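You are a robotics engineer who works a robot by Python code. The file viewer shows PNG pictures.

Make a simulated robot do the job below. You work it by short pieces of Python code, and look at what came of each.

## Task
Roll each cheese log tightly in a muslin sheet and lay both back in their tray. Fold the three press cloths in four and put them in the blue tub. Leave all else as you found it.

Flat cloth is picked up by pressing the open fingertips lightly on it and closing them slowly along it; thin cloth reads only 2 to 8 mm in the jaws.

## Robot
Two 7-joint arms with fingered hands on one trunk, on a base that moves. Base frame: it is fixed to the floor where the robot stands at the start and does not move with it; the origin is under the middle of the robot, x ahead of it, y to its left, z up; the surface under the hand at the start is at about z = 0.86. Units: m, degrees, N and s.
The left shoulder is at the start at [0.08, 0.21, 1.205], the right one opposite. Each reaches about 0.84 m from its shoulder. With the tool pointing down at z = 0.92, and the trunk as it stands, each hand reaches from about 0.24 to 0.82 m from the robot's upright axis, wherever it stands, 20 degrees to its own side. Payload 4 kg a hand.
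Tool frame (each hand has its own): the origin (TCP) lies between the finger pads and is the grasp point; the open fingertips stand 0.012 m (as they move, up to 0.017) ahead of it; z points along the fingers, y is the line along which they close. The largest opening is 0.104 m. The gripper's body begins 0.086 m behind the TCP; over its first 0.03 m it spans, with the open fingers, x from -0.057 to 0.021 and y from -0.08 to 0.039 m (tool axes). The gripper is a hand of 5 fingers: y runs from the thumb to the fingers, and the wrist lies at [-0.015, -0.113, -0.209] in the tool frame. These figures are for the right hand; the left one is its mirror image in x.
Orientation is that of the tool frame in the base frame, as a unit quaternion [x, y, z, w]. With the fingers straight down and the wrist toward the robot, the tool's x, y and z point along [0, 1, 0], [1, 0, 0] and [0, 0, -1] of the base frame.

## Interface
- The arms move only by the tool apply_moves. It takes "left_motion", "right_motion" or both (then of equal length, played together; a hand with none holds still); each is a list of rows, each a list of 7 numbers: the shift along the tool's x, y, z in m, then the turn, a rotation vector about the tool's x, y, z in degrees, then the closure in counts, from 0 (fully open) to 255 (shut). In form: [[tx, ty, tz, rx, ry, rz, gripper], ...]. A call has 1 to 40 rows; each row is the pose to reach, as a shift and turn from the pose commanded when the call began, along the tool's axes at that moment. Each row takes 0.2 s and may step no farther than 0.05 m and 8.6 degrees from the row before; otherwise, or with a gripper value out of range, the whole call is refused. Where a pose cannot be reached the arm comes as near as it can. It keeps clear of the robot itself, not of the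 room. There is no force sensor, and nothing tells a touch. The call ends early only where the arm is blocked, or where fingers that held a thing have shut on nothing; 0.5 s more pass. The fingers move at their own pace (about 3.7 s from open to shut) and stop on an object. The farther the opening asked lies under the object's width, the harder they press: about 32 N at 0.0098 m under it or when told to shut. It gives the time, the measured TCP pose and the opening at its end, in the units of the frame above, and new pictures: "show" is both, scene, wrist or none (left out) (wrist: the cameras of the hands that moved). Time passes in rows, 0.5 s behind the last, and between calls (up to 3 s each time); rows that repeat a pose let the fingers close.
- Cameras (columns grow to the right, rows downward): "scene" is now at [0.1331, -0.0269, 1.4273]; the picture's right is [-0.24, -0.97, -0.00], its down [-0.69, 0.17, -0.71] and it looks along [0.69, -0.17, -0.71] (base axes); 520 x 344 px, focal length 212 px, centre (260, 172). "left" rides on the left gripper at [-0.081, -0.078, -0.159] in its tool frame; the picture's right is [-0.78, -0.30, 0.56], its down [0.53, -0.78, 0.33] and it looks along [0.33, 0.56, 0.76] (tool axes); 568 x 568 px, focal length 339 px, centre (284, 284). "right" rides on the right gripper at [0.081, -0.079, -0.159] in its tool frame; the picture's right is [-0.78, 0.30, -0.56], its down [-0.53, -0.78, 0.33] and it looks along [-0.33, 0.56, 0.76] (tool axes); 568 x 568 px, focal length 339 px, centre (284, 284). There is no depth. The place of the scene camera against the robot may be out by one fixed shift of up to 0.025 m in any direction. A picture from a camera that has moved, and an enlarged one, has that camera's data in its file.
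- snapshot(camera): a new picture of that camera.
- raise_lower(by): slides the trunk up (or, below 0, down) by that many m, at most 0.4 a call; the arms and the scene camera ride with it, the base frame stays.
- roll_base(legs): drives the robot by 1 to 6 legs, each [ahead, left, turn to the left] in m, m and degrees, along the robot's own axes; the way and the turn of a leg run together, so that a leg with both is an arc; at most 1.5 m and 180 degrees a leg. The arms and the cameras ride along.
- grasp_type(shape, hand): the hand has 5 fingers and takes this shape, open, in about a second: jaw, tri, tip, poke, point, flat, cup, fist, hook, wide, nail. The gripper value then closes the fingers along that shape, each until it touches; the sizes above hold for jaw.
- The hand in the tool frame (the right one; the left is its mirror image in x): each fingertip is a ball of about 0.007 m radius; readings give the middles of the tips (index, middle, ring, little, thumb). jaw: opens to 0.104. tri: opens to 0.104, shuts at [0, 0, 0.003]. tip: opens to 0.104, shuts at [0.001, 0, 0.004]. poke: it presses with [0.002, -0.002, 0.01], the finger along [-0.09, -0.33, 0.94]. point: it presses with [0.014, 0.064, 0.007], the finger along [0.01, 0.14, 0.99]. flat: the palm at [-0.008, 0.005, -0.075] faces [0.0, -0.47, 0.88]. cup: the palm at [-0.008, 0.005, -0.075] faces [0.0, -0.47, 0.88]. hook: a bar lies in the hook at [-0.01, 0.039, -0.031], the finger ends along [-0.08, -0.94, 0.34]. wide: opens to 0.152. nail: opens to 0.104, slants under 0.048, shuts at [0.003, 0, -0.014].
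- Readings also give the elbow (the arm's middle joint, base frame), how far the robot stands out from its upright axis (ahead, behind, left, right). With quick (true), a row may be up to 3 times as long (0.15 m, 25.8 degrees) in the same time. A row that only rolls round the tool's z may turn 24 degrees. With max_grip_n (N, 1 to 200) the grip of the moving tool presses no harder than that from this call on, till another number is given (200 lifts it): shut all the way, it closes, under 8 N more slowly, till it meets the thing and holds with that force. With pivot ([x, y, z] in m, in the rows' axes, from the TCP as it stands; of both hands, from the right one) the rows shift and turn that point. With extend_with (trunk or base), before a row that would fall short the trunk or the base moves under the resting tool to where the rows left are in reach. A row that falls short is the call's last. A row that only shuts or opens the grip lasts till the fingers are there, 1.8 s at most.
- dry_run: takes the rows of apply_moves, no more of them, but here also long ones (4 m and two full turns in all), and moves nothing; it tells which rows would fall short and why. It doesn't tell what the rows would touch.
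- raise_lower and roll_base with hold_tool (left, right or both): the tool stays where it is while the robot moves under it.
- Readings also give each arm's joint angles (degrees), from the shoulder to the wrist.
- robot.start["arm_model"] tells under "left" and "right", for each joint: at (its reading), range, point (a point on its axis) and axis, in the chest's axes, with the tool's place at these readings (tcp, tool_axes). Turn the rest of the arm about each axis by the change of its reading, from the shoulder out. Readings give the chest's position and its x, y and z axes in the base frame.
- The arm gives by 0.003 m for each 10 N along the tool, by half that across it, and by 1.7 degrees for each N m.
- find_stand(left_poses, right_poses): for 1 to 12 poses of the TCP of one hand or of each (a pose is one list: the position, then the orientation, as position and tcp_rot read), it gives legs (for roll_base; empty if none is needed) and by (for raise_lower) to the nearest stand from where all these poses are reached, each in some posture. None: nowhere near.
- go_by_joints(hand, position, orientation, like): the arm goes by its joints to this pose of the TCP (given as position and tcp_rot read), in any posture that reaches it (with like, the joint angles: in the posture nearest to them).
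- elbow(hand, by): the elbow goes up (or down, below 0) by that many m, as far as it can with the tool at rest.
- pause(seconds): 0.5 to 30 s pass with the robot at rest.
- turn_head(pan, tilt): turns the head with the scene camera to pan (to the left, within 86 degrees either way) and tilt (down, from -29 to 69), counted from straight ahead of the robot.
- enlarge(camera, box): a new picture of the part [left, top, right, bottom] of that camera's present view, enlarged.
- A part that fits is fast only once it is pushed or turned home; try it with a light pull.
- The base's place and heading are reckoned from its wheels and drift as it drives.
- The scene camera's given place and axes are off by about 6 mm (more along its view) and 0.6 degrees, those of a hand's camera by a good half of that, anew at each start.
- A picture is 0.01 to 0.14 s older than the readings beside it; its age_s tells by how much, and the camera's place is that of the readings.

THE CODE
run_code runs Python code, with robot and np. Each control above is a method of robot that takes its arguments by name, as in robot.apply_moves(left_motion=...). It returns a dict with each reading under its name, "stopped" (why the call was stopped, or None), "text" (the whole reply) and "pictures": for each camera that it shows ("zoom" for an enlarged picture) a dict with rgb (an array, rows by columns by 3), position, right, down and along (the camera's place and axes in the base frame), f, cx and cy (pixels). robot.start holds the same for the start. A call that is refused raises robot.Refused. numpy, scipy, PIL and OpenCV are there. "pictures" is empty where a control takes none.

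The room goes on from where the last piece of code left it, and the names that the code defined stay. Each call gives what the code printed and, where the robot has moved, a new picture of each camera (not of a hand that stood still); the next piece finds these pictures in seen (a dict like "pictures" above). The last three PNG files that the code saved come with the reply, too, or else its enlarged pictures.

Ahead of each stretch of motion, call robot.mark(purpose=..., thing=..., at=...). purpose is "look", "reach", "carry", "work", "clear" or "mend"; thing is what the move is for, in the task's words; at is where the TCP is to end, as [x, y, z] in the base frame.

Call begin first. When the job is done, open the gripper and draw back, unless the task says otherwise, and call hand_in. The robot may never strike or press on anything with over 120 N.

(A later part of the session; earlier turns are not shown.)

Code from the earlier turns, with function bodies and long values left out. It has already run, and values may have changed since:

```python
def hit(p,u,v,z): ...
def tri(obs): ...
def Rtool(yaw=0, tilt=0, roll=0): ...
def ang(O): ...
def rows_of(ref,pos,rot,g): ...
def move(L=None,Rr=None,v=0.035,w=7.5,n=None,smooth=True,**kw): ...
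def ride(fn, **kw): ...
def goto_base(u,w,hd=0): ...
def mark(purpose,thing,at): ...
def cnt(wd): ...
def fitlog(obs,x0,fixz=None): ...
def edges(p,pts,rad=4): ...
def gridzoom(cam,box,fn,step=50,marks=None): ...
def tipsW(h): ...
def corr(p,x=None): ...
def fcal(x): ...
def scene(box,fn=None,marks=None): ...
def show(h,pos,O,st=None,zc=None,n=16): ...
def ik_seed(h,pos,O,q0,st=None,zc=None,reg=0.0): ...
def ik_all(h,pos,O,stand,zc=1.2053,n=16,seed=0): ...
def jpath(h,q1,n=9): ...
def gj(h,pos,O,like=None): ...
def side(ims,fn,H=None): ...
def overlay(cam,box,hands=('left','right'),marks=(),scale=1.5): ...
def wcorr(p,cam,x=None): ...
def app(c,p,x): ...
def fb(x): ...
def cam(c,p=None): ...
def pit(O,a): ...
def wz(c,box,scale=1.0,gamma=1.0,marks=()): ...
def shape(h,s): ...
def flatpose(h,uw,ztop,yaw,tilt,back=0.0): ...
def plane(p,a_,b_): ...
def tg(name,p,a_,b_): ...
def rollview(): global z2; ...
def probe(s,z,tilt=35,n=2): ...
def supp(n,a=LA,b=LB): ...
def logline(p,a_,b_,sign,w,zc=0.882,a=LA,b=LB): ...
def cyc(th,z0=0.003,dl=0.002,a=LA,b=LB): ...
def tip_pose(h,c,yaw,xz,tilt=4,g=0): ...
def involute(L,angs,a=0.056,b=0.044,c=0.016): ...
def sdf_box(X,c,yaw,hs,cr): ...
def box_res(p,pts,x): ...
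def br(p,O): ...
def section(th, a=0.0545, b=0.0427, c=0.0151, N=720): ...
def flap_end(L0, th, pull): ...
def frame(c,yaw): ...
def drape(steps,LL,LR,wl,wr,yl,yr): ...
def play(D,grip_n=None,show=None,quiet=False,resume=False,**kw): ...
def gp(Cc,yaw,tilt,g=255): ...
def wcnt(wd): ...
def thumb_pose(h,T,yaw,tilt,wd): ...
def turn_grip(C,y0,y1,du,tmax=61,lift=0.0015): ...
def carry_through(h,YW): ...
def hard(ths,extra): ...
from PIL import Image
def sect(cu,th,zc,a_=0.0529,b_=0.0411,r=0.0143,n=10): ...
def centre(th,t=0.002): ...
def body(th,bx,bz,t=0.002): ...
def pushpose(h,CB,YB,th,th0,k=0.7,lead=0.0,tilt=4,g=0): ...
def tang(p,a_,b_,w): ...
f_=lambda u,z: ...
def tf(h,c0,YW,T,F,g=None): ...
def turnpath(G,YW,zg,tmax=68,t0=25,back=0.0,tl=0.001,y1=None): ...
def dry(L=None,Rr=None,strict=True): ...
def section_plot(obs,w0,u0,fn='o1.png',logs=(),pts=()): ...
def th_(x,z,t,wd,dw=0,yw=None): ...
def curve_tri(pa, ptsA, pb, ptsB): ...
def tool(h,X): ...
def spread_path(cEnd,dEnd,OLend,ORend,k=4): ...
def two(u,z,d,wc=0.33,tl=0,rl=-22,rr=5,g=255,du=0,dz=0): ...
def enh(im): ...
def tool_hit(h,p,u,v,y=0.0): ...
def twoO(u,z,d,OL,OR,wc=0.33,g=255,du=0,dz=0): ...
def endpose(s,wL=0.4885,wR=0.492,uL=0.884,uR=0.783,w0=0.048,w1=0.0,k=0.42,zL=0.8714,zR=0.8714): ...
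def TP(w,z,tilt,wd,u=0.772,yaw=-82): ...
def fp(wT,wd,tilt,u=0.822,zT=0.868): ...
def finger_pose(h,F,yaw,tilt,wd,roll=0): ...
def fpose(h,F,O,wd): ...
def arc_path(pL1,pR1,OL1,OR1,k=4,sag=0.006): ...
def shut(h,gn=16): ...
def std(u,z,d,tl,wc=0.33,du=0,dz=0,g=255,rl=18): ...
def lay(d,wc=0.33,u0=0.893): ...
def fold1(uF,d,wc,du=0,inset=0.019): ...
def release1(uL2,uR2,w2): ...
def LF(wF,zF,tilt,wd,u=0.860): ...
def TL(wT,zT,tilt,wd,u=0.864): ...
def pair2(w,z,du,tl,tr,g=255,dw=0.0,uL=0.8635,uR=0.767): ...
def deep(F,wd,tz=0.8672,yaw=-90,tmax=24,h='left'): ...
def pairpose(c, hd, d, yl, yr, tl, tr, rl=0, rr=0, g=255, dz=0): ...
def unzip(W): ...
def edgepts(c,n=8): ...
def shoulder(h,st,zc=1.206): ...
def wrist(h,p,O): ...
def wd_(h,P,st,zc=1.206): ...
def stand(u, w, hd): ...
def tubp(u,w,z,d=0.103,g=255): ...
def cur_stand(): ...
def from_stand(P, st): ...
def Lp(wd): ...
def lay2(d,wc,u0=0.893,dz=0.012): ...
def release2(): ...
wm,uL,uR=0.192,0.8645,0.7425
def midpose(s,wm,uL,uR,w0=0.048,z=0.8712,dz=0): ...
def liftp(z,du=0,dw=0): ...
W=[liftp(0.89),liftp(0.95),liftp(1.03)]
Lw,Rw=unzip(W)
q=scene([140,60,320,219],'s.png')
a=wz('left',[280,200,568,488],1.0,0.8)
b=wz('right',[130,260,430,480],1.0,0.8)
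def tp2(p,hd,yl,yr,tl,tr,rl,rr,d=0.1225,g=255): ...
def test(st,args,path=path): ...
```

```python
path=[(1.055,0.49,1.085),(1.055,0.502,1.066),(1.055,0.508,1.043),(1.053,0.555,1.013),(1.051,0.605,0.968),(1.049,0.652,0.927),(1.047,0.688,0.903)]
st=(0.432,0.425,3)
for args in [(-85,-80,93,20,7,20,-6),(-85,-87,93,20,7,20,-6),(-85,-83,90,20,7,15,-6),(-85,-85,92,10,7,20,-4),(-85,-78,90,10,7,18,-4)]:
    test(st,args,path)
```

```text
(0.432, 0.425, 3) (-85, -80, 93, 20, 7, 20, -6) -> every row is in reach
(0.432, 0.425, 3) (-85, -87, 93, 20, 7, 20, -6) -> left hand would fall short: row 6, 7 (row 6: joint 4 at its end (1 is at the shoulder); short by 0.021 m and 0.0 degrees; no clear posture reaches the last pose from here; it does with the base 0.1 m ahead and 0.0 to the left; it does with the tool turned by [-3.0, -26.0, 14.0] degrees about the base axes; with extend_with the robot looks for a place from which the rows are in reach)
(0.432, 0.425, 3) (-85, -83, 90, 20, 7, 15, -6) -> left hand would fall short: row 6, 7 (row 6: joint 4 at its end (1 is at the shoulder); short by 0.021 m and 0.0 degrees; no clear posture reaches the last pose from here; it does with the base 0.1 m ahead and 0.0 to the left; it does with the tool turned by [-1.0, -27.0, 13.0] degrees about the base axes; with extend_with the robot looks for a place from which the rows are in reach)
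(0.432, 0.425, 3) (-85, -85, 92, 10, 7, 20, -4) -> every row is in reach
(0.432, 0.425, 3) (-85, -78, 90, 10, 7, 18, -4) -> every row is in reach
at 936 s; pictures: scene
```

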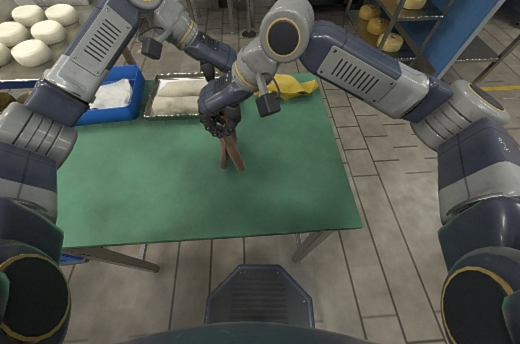

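```python
ARG=(-85,-85,92,10,5,20,-4)
test(st,ARG,path)
P0=tp2(path[0],*ARG)
Lw=[from_stand(P0[0],st)]; Rw=[from_stand(P0[1],st)]
print(np.round(Lw[0][0],3),np.round(Rw[0][0],3))
dry(Lw,Rw)
mark('carry','brown press cloth, to the blue tub',P0[0][0])
move(Lw,Rw,n=[7],resume=True)
stand(*st)
q=scene([150,30,370,175],'s.png')
```

```text
(0.432, 0.425, 3) (-85, -85, 92, 10, 5, 20, -4) -> every row is in reach
[1.008 0.133 1.085] [0.885 0.136 1.085]
every row is in reach
t=937.6 stopped: None base [ 0.3186  0.1393 -3.4   ] chest z 1.205
  left [1.0074 0.1325 1.0849] ytr [-91.6  10.   20.1] err mm [-0.3 -0.3 -0.1] w 0.0024 elbow [0.7  0.4  1.17] q [ 12  85 -53  37  95 -75 -78]
  right [0.885  0.1358 1.0854] ytr [85.5  4.9 -4.2] err mm [-0.3  0.   0.4] w 0.0060 elbow [ 0.66 -0.18  1.17] q [ 14  85 -61  60  97 -80 -46]
chest [0.4328 0.4287 1.2048] stopped None err before {'left': array([-0.3, -0.3, -0.1]), 'right': array([-0.3,  0. ,  0.4])}
t=940.4 stopped: None base [0.4249 0.4269 3.1   ] chest z 1.205
  left [1.1155 0.5011 1.0846] ytr [-85.   10.1  20.1] err mm [0. 0. 0.] w 0.0024 elbow [0.78 0.74 1.17] q [ 12  85 -53  37  95 -75 -78]
  right [0.9929 0.4901 1.0845] ytr [92.   4.8 -4.1] err mm [0. 0. 0.] w 0.0060 elbow [0.81 0.15 1.17] q [ 14  85 -61  60  97 -80 -46]
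at 941 s; pictures: scene, right, left, s.png
```

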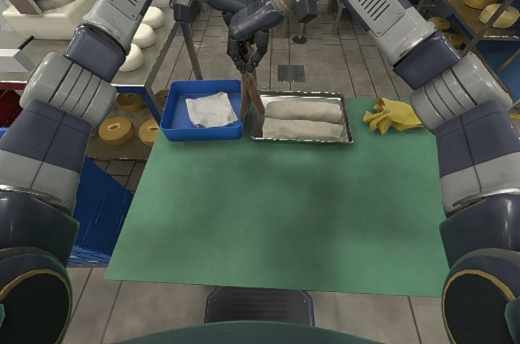

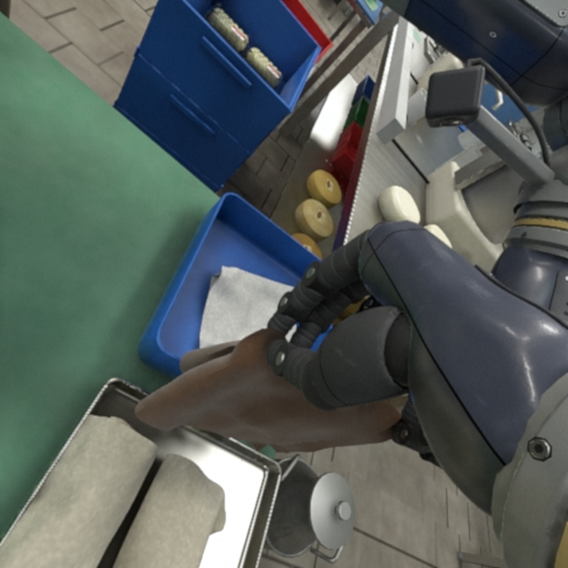

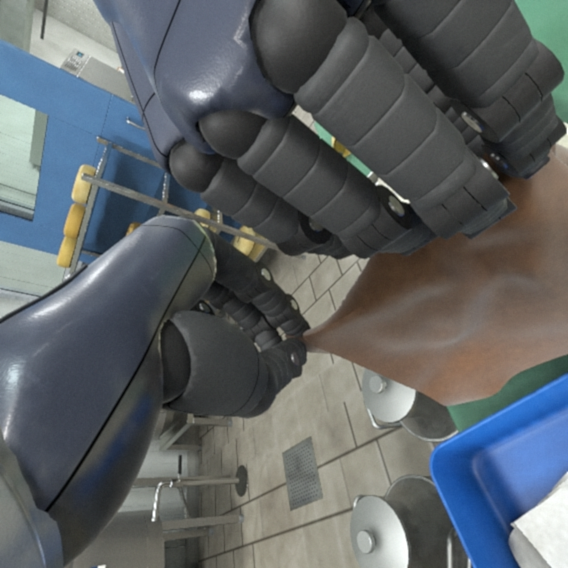

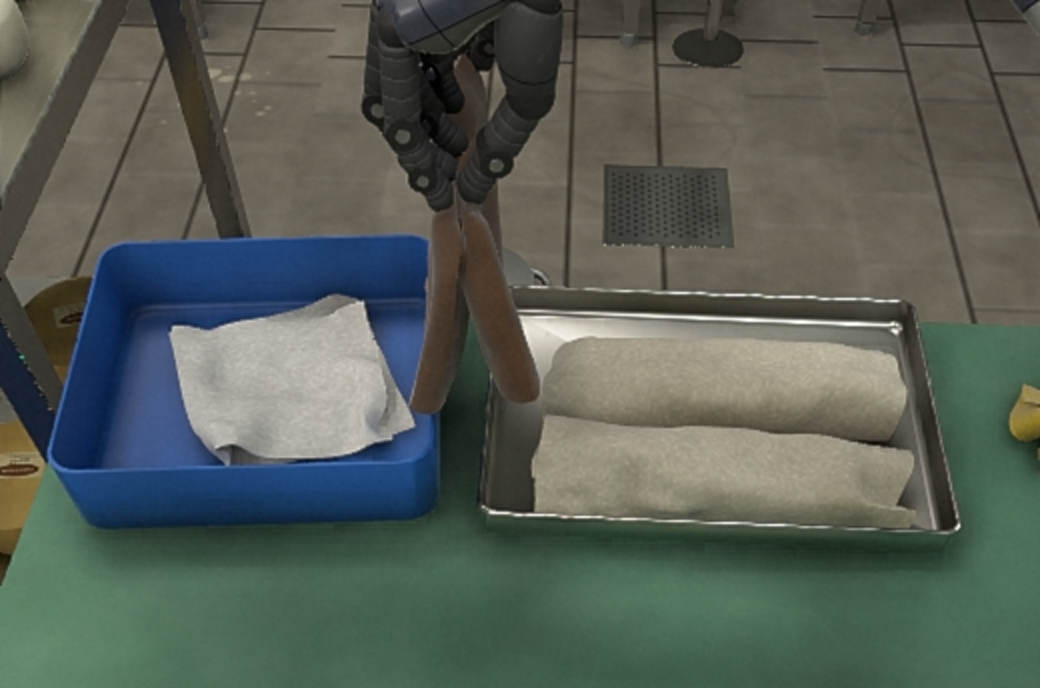

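```python
for nm,px,z in [('far rim',(120,243),0.92),('far rim',(250,239),0.92),('far rim',(410,236),0.92),('near',(75,470),0.92),('near',(250,468),0.92),('near',(410,463),0.92),('left',(75,350),0.92),('right',(435,430),0.92),('floor far',(250,304),0.864),('floor far',(145,307),0.864),
   ('white',(172,326),0.872),('white',(225,463),0.872),('white',(414,426),0.868),('white',(363,301),0.872),('white',(335,295),0.872),('white',(300,460),0.868)]:
    print(nm,px,np.round(hit(q,*px,z),4))
b=cam('right')
print(tri([(q,520,401),(b,137,408)]),tri([(q,428,412),(b,182,362)]))
```

```text
far rim (120, 243) [1.1497 0.7568 0.92  ]
far rim (250, 239) [1.1597 0.6646 0.92  ]
far rim (410, 236) [1.1698 0.55   0.92  ]
near (75, 470) [0.9387 0.7301 0.92  ]
near (250, 468) [0.9466 0.6234 0.92  ]
near (410, 463) [0.9565 0.5259 0.92  ]
left (75, 350) [1.041  0.7589 0.92  ]
right (435, 430) [0.9844 0.5132 0.92  ]
floor far (250, 304) [1.1572 0.6772 0.864 ]
floor far (145, 307) [1.1491 0.7568 0.864 ]
white (172, 326) [1.1208 0.7269 0.872 ]
white (225, 463) [0.9911 0.6604 0.872 ]
white (414, 426) [1.036  0.5369 0.868 ]
white (363, 301) [1.1563 0.5888 0.872 ]
white (335, 295) [1.1617 0.6109 0.872 ]
white (300, 460) [1.0003 0.6114 0.868 ]
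(array([0.9671, 0.4564, 0.9643]), [array([4. , 1.7]), array([ 2.7, -2.8])]) (array([0.9912, 0.5164, 0.9273]), [array([2.4, 1.5]), array([ 1.5, -1.2])])
at 941 s; pictures: none, as the robot has not moved
```

```python
path=[(1.054,0.502,1.066),(1.054,0.508,1.046),(1.052,0.555,1.015),(1.049,0.605,0.970),(1.046,0.650,0.929),(1.043,0.684,0.903)]
W=[tp2(p,*ARG) for p in path]
Lw,Rw=unzip(W); dry(Lw,Rw)
mark('carry','brown press cloth, into the blue tub',Lw[-1][0])
move(Lw[:4],Rw[:4],n=[2,2,4,4],resume=True)
q=scene([150,30,290,150],'s.png')
```

```text
every row is in reach
t=946.4 stopped: None base [0.4248 0.4268 3.1   ] chest z 1.205
  left [1.1093 0.6109 0.9699] ytr [-84.8  10.1  20. ] err mm [-0.7  0.5 -0.1] w 0.0024 elbow [0.75 0.78 1.11] q [ 22  74 -52  35  96 -75 -96]
  right [0.988  0.6    0.9698] ytr [92.   4.8 -4.1] err mm [-0.   0.3 -0.2] w 0.0060 elbow [0.81 0.23 1.12] q [ -2  76 -66  49  90 -65 -49]
at 946 s; pictures: scene, right, left, s.png
```

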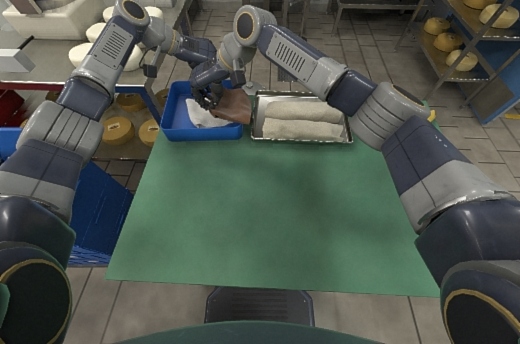

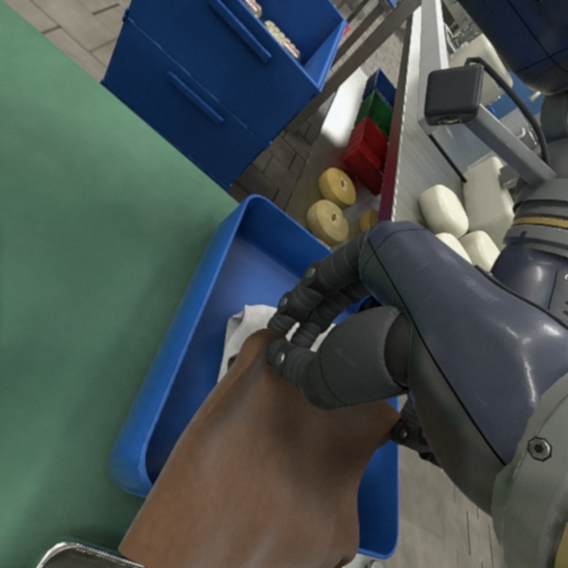

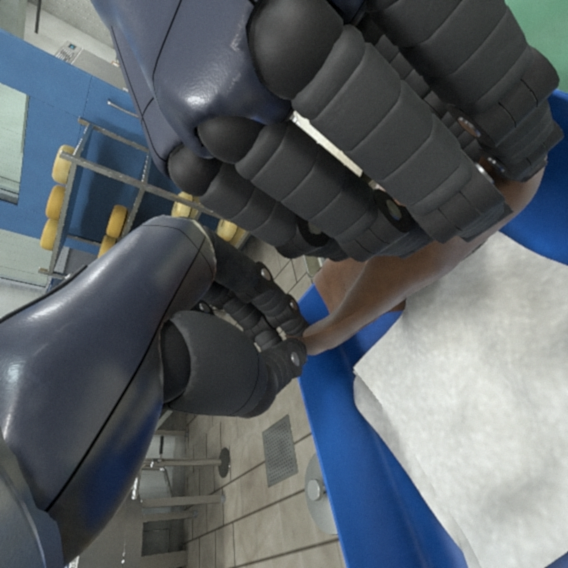

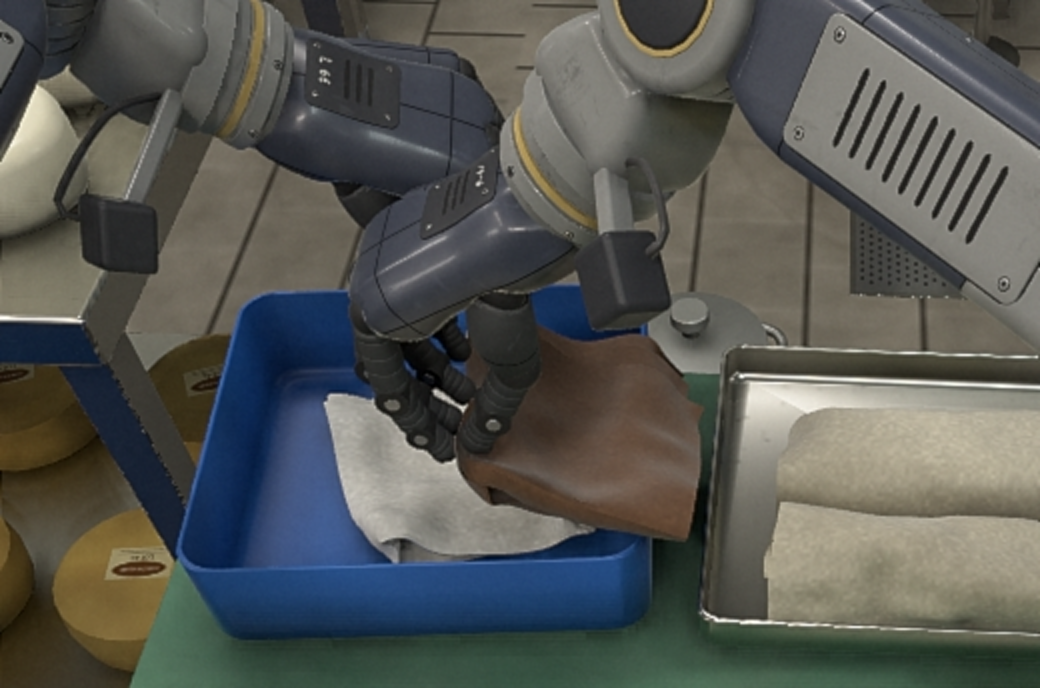

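```python
a=wz('left',[290,170,560,440],1.0,0.7); b=wz('right',[100,310,358,568],1.0,0.7); c=scene([200,75,265,135])
side([a['rgb'],b['rgb'],c['rgb']],'w.png',620)
```

```text
at 946 s; pictures: none, as the robot has not moved
```

View /workdir/runs/start0/w.png

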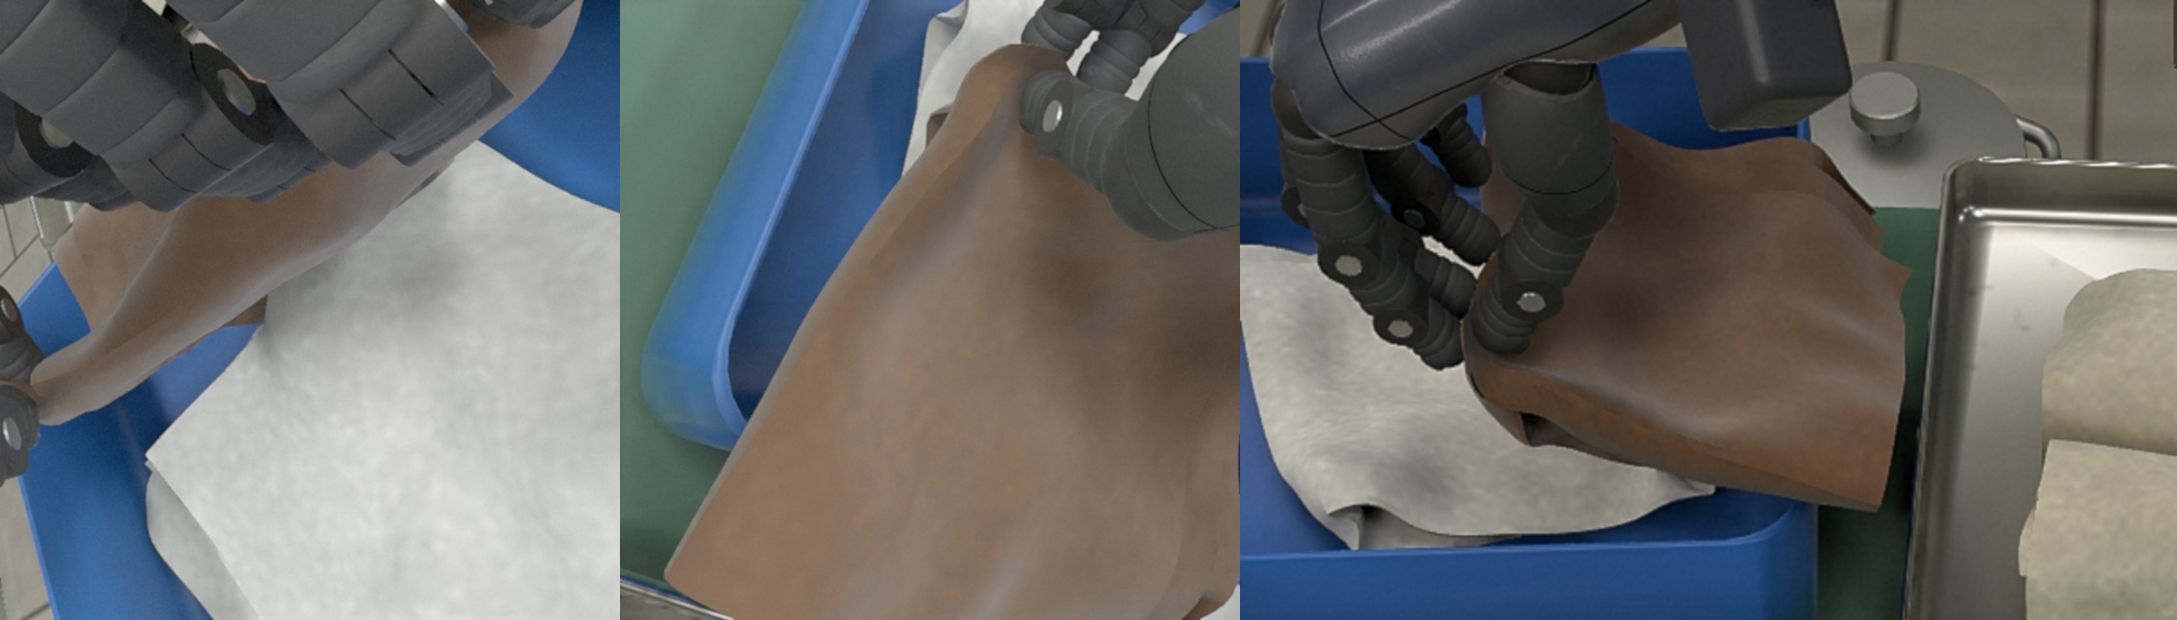

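```python
W=[tp2(p,*ARG) for p in [(1.046,0.655,0.931),(1.043,0.694,0.903)]]
Lw,Rw=unzip(W); dry(Lw,Rw)
move(Lw,Rw,n=[4,4],resume=True)
q=scene([150,30,290,150],'s.png')
a=wz('left',[260,170,560,470],1.0,0.7); b=wz('right',[100,280,388,568],1.0,0.7)
side([a['rgb'],b['rgb']],'w.png',620)
```

```text
every row is in reach
t=948.9 stopped: None base [0.4248 0.4268 3.1   ] chest z 1.205
  left [1.104  0.7    0.9024] ytr [-85.   10.1  20. ] err mm [-0.1  0.7 -0.6] w 0.0024 elbow [0.74 0.78 1.1 ] q [  23   73  -48   15   97  -80 -116]
  right [0.9825 0.69   0.9022] ytr [92.   4.8 -4.1] err mm [ 0.5  1.3 -0.8] w 0.0060 elbow [0.79 0.33 1.12] q [-22  74 -62  23  91 -56 -59]
at 949 s; pictures: scene, right, left, s.png, w.png
```

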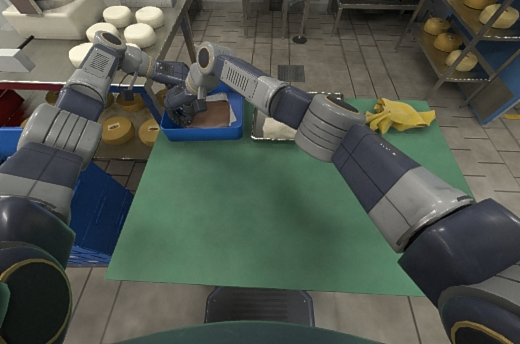

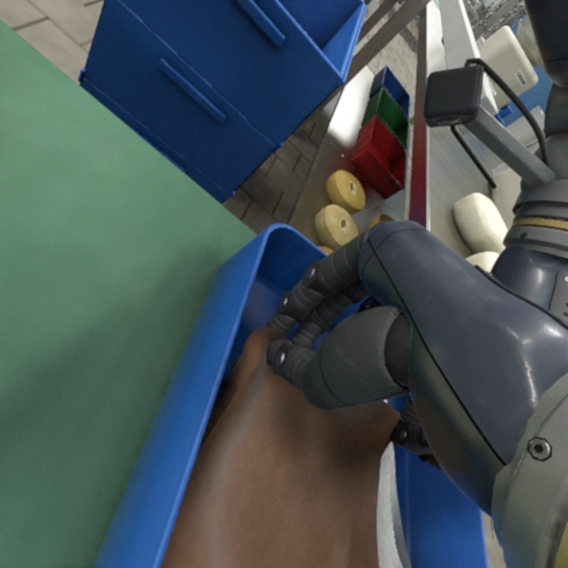

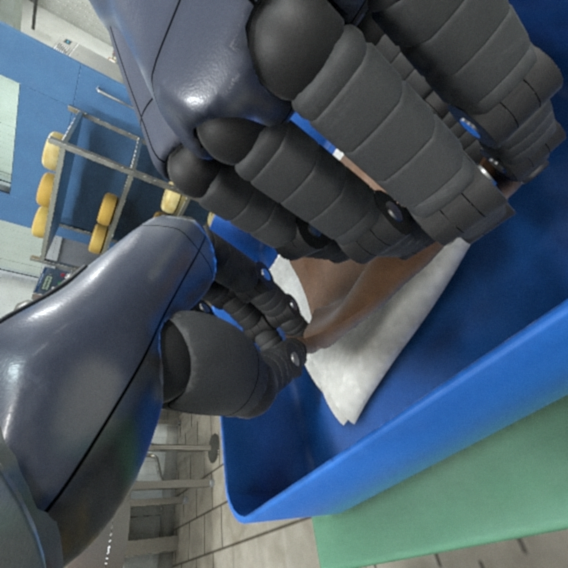

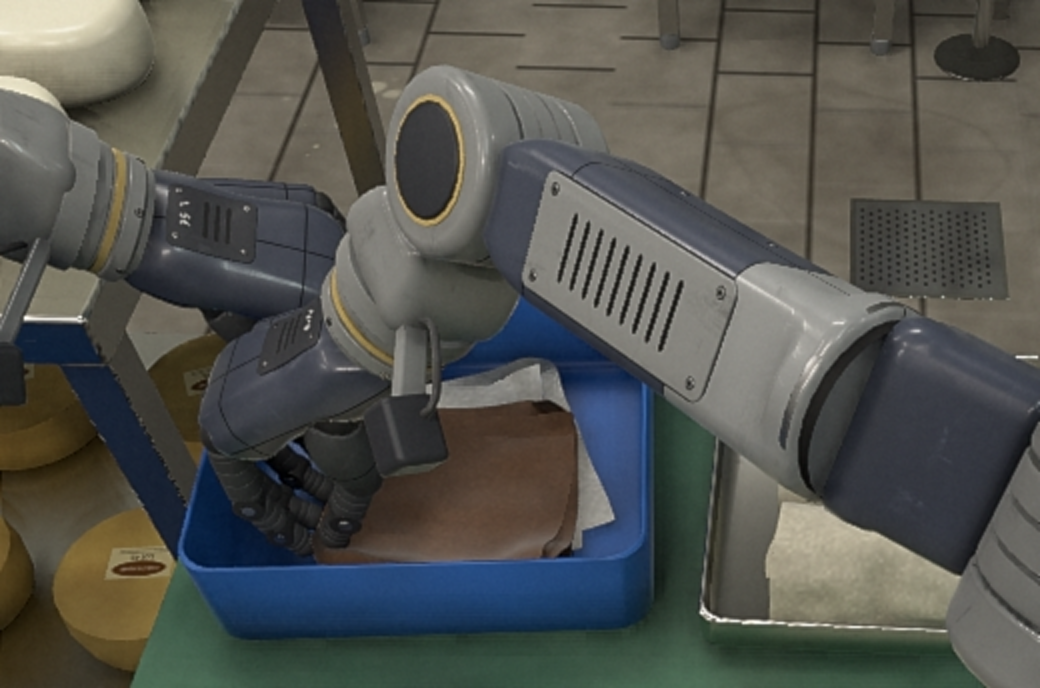

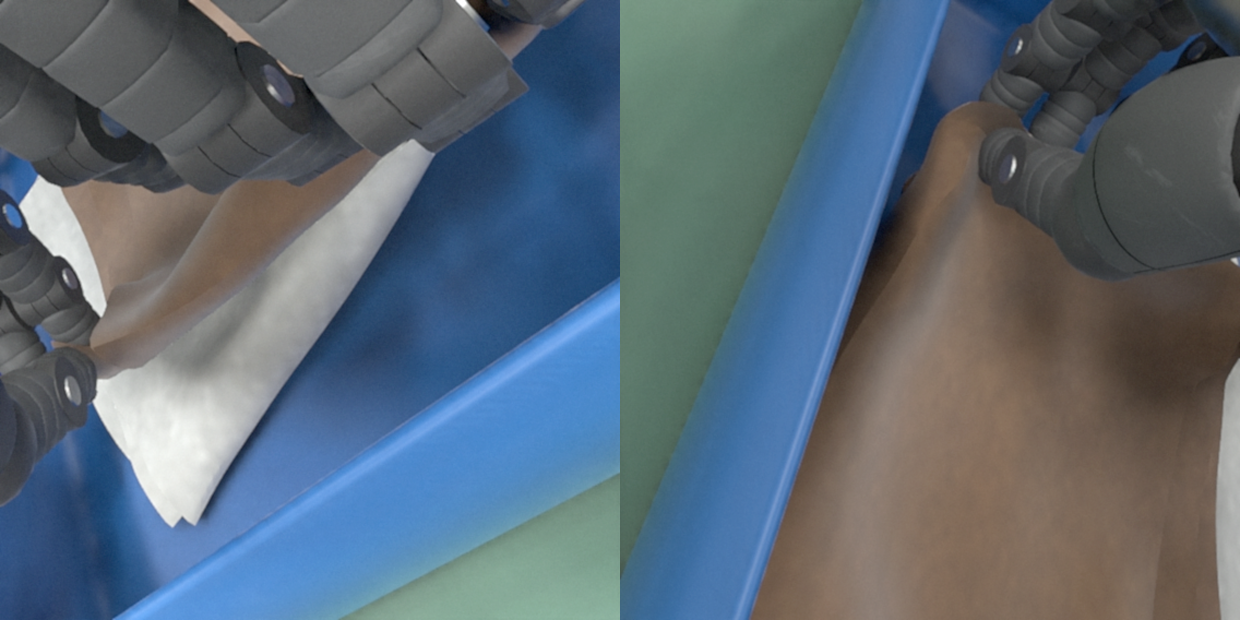

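```python
g1=wcnt(0.02)
W=[tp2(p,*ARG,g=g1) for p in [(1.042,0.696,0.896),(1.041,0.704,0.912),(1.038,0.709,0.942),(1.02,0.695,0.985)]]
Lw,Rw=unzip(W); dry(Lw,Rw)
mark('clear','brown press cloth',Lw[-1][0])
move(Lw,Rw,n=[5,3,3,3])
q=scene([150,30,290,150],'s.png')
```

```text
every row is in reach
t=953.4 stopped: None base [0.4248 0.4268 3.1   ] chest z 1.205
  left [1.0796 0.7008 0.9856] ytr [-85.   10.1  20.1] err mm [-1.5  0.5  0.6] w 0.0197 elbow [0.72 0.82 1.11] q [  32   74  -51   37   97  -84 -100]
  right [0.9584 0.6904 0.9856] ytr [92.   4.8 -4.1] err mm [-0.6  0.8  0.6] w 0.0190 elbow [0.8  0.3  1.14] q [-16  80 -66  39  89 -61 -44]
at 953 s; pictures: scene, right, left, s.png
```

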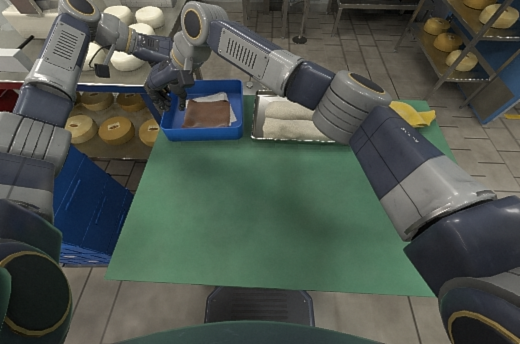

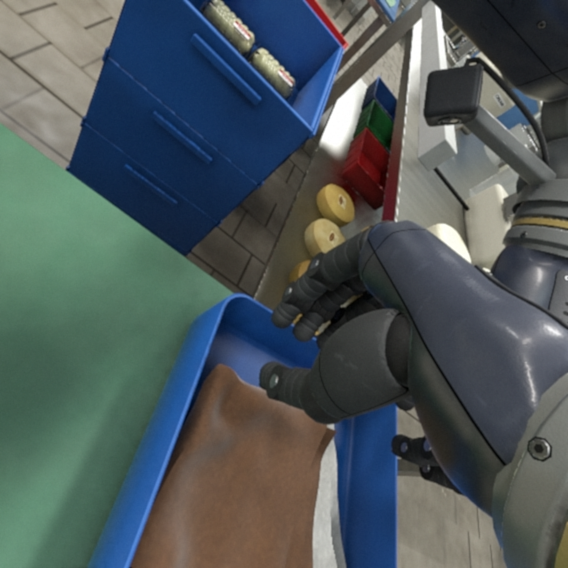

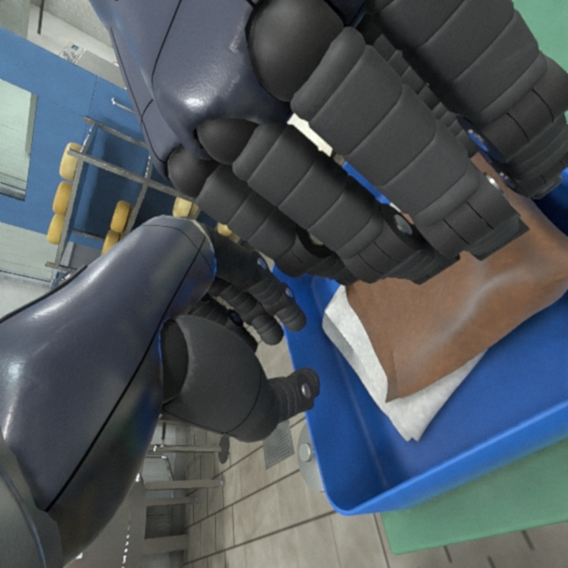

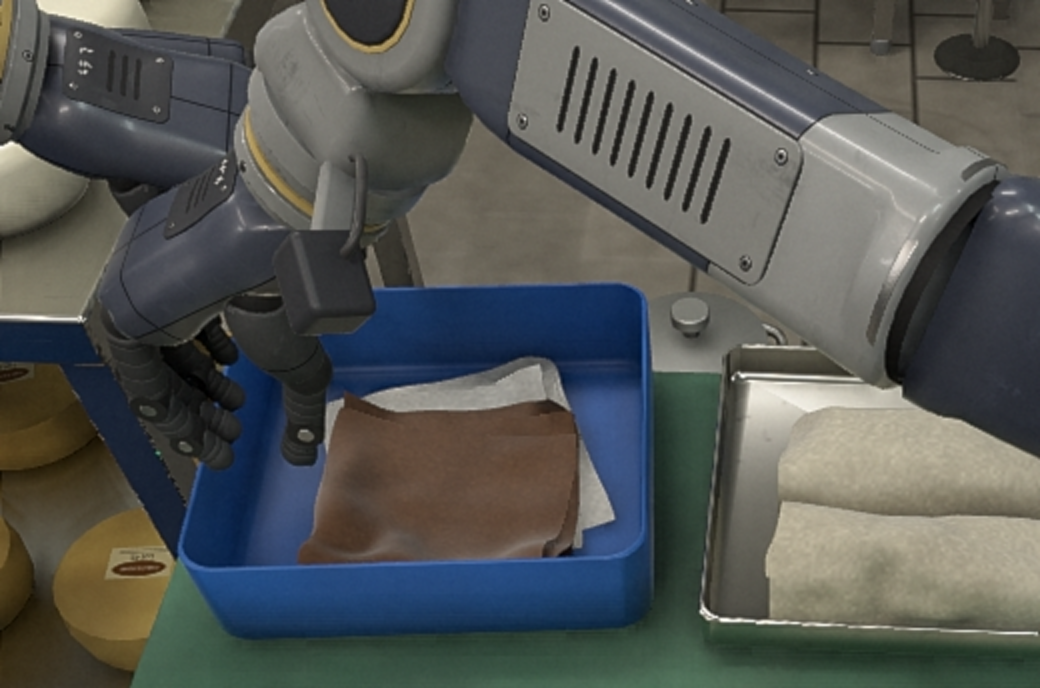

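```python
c=scene([175,85,245,140]); b=wz('right',[110,340,338,568],1.0,0.8)
side([c['rgb'],b['rgb']],'w.png',700)
print(c['rgb'].shape)
```

```text
(688, 1040, 3)
at 953 s; pictures: w.png
```

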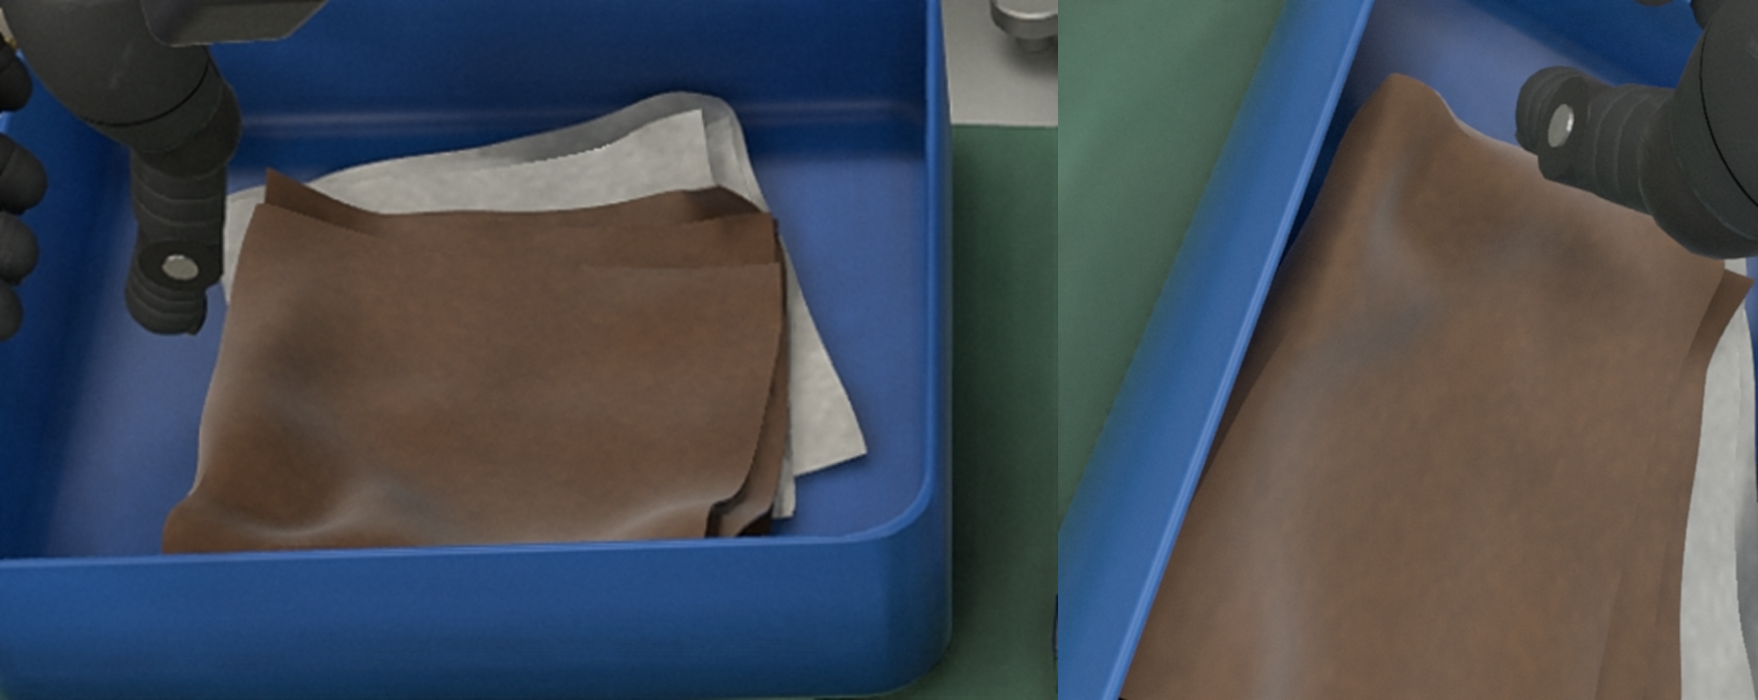

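View /workdir/runs/start0/w.png

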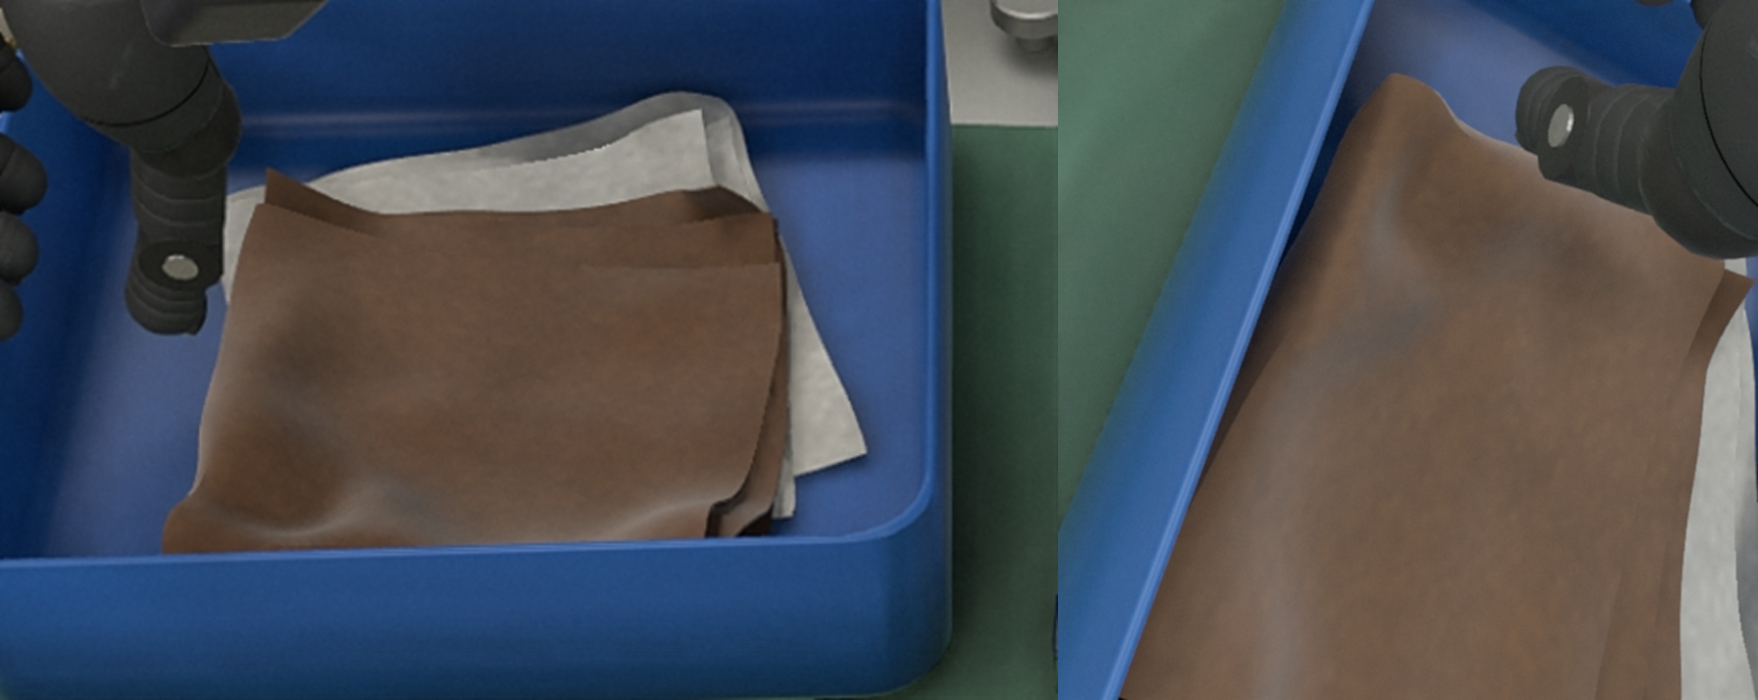

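```python
S2=(0.318,0.14,-3)
g=wcnt(0.03)
PL=(np.array([0.88,0.235,1.01]),Rtool(-45,25,-8),g); PR=(np.array([0.90,-0.045,1.0]),Rtool(0,22,0),g)
l1=from_stand(PL,S2); r1=from_stand(PR,S2)
print(np.round(l1[0],3),np.round(r1[0],3))
Lw=[(np.array([1.04,0.67,1.02]),Rtool(-68,16,10),g),l1]
Rw=[(np.array([0.93,0.53,1.02]),Rtool(58,10,-3),g),r1]
dry(Lw,Rw)
mark('reach','yellow press cloth',PR[0])
move(Lw,Rw,n=[6,8],quiet=True)
stand(*S2)
q=scene([240,60,330,120],'s.png')
```

```text
[0.981 0.584 1.01 ] [1.031 0.308 1.   ]
every row is in reach
chest [0.319  0.1355 1.2045] stopped None err before {'left': array([-0.2,  0.2, -0.2]), 'right': array([-0.7,  1.4,  0.2])}
t=959.9 stopped: None base [ 0.3118  0.1346 -2.6   ] chest z 1.204
  left [0.8813 0.2339 1.0099] ytr [-45.   24.7  -7.9] err mm [0. 0. 0.] w 0.0292 elbow [0.54 0.52 1.  ] q [ 51  49 -60  96  72 -59 -16]
  right [ 0.9025 -0.0442  1.0005] ytr [ 0.2 22.   0. ] err mm [0. 0. 0.] w 0.0282 elbow [ 0.54 -0.29  1.06] q [ 46  62 -79 105  20 -67  52]
at 960 s; pictures: scene, right, left, s.png
```

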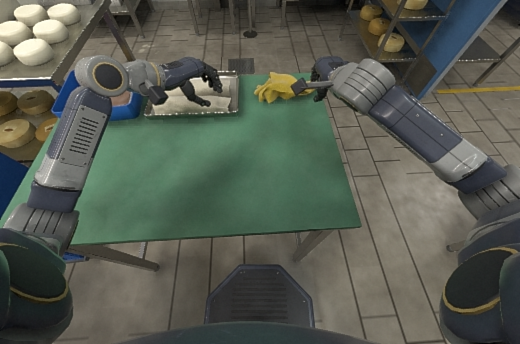

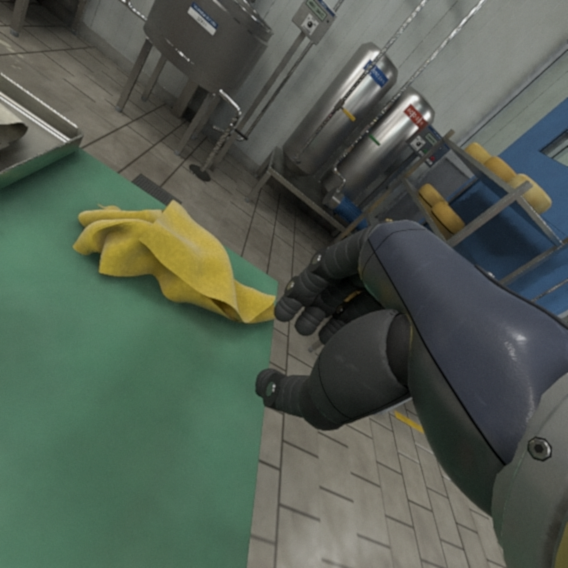

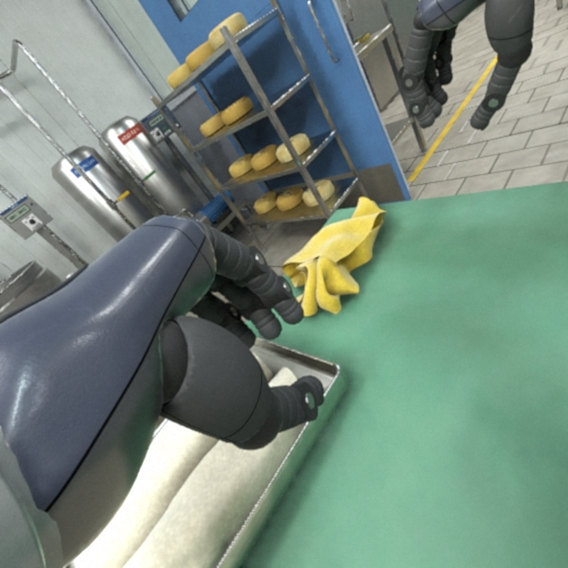

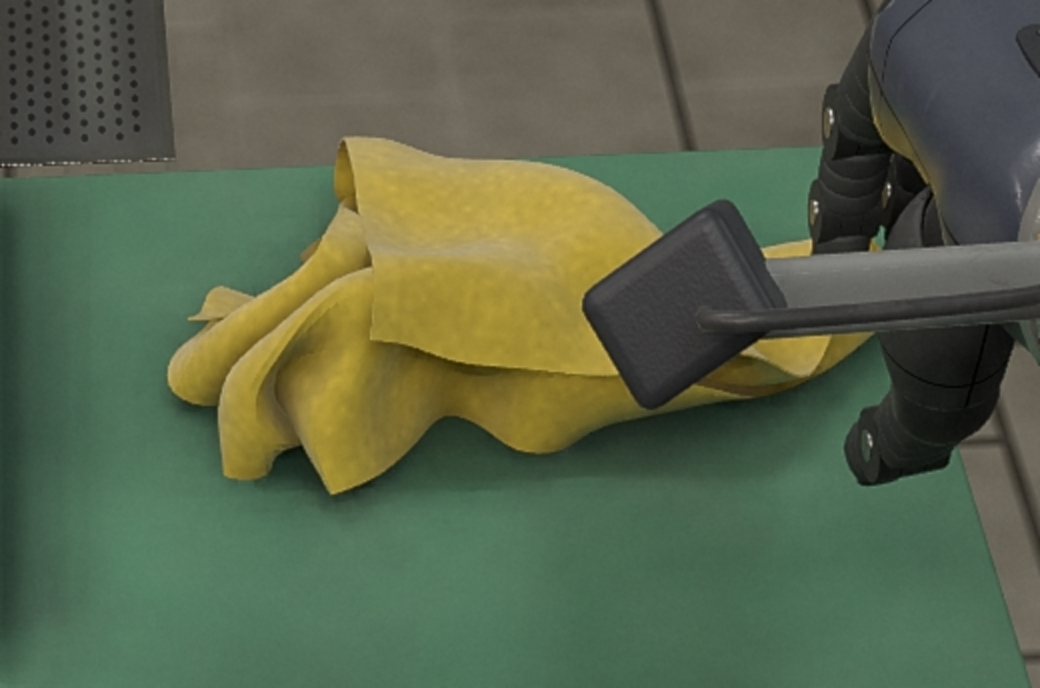

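```python
b=wz('right',[65,140,285,360],1.7,1.0); a=wz('left',[275,190,405,320],1.7,1.0)
Image.fromarray(b['rgb']).save('r.png'); Image.fromarray(a['rgb']).save('l.png'); print(a['rgb'].shape)
```

```text
(966, 966, 3)
at 960 s; pictures: r.png, l.png
```

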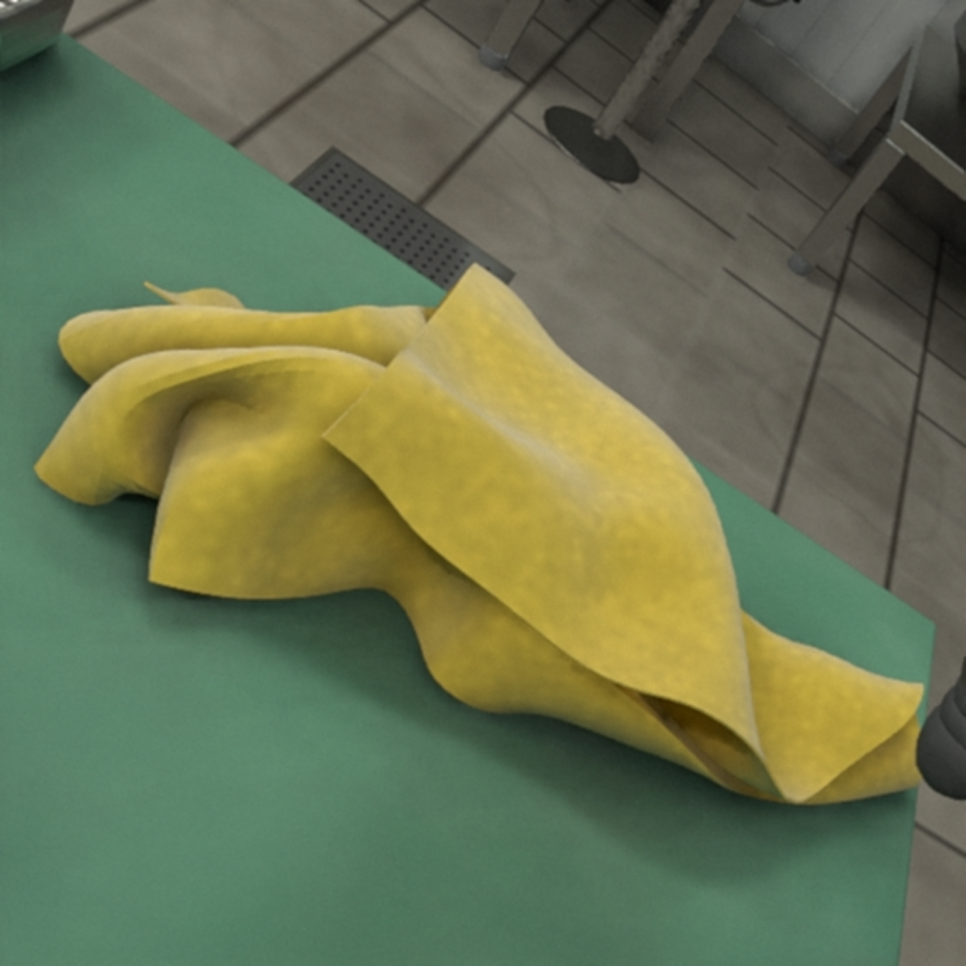

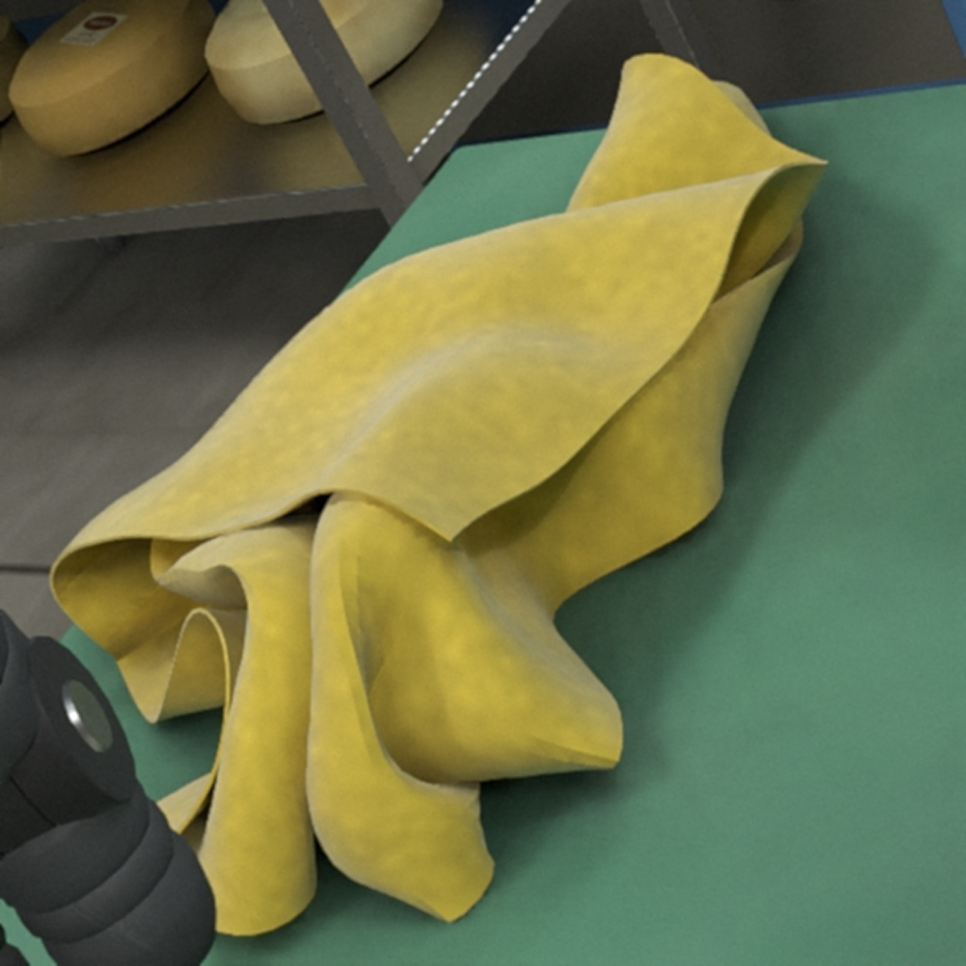

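```python
Y1,res=tri([(b,323,437),(a,452,541),(q,370,339)]); print('Y1',np.round(Y1,4),res)
for nm,o in [('crease',[(b,795,800),(a,826,162)]),('farfold',[(b,475,263),(a,52,572),(q,345,137)]),('bump',[(b,387,368),(a,335,491),(q,372,267)]),('nose2',[(b,150,580),(a,617,768),(q,331,493)]),('nose1',[(b,35,468),(a,450,921),(q,224,477)]),('fin',[(b,146,283),(q,189,319)]),('notch',[(b,385,588),(a,555,615),(q,450,416)])]:
    X,res=tri(o); print(nm,np.round(X,4),res)
```

```text
Y1 [1.0318 0.0618 0.9031] [array([-3. ,  2.5]), array([-4.2, -2.8]), array([0.6, 0.1])]
crease [ 1.0456 -0.0771  0.8748] [array([-2.2,  3.2]), array([-4.1, -2.9])]
farfold [1.1502 0.0619 0.8876] [array([-0.6,  5.5]), array([-1.6, -4.1]), array([-3.4, -1.9])]
bump [1.0541 0.0602 0.9114] [array([-1.3,  1. ]), array([ 0.2, -0.2]), array([ 0.1, -1.4])]
nose2 [1.0103 0.0735 0.8636] [array([-3.6,  3. ]), array([-6.6, -4.2]), array([0.7, 1.1])]
nose1 [1.0283 0.1059 0.8564] [array([-3.2,  4. ]), array([-2.6, -1.4]), array([ 0.1, -2. ])]
fin [1.0774 0.1148 0.8765] [array([-1.8,  1.9]), array([-0.1, -2.2])]
notch [1.0531 0.0333 0.856 ] [array([-1.3,  6.4]), array([-4. , -3.7]), array([-2.4, -1.7])]
at 960 s; pictures: none, as the robot has not moved
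```

```python
E=curve_tri(b,[(350,460),(380,487),(410,527),(470,577),(540,630),(600,675)],a,[(452,541),(490,510),(540,484),(590,440),(660,370),(700,320),(730,250),(760,185)])
E2=curve_tri(b,[(345,413),(365,392),(410,343),(430,318),(450,290)],a,[(452,541),(400,513),(360,495),(335,491),(290,512),(240,532),(180,541),(110,540),(60,560)])
# under-layer: ridge going to nose2
print(tri([(b,200,405),(a,400,690),(q,290,400)]))
```

```text
(350, 460) [1.0397 0.0553 0.896 ] err 2.7 [452. 541.]
(380, 487) [1.043  0.0473 0.8917] err 0.4 [471. 526.]
(410, 527) [1.0381 0.0374 0.8907] err 0.4 [524. 492.]
(470, 577) [1.0457 0.0202 0.8813] err 0.4 [561. 465.]
(540, 630) [ 1.0545 -0.0012  0.8714] err 0.4 [603. 427.]
(600, 675) [ 1.06   -0.0208  0.8646] err 0.4 [644. 386.]
(345, 413) [1.039  0.0611 0.9068] err 0.4 [408. 517.]
(365, 392) [1.0454 0.0605 0.9096] err 0.4 [375. 502.]
(410, 343) [1.0821 0.0608 0.9015] err 0.4 [248. 529.]
(430, 318) [1.101  0.0614 0.8981] err 0.4 [187. 540.]
(450, 290) [1.1176 0.0621 0.8977] err 0.5 [129. 540.]
(array([1.032 , 0.0854, 0.8888]), [array([-11.6,  13.1]), array([9.9, 7.6]), array([  0.6, -19.9])])
at 960 s; pictures: none, as the robot has not moved
```

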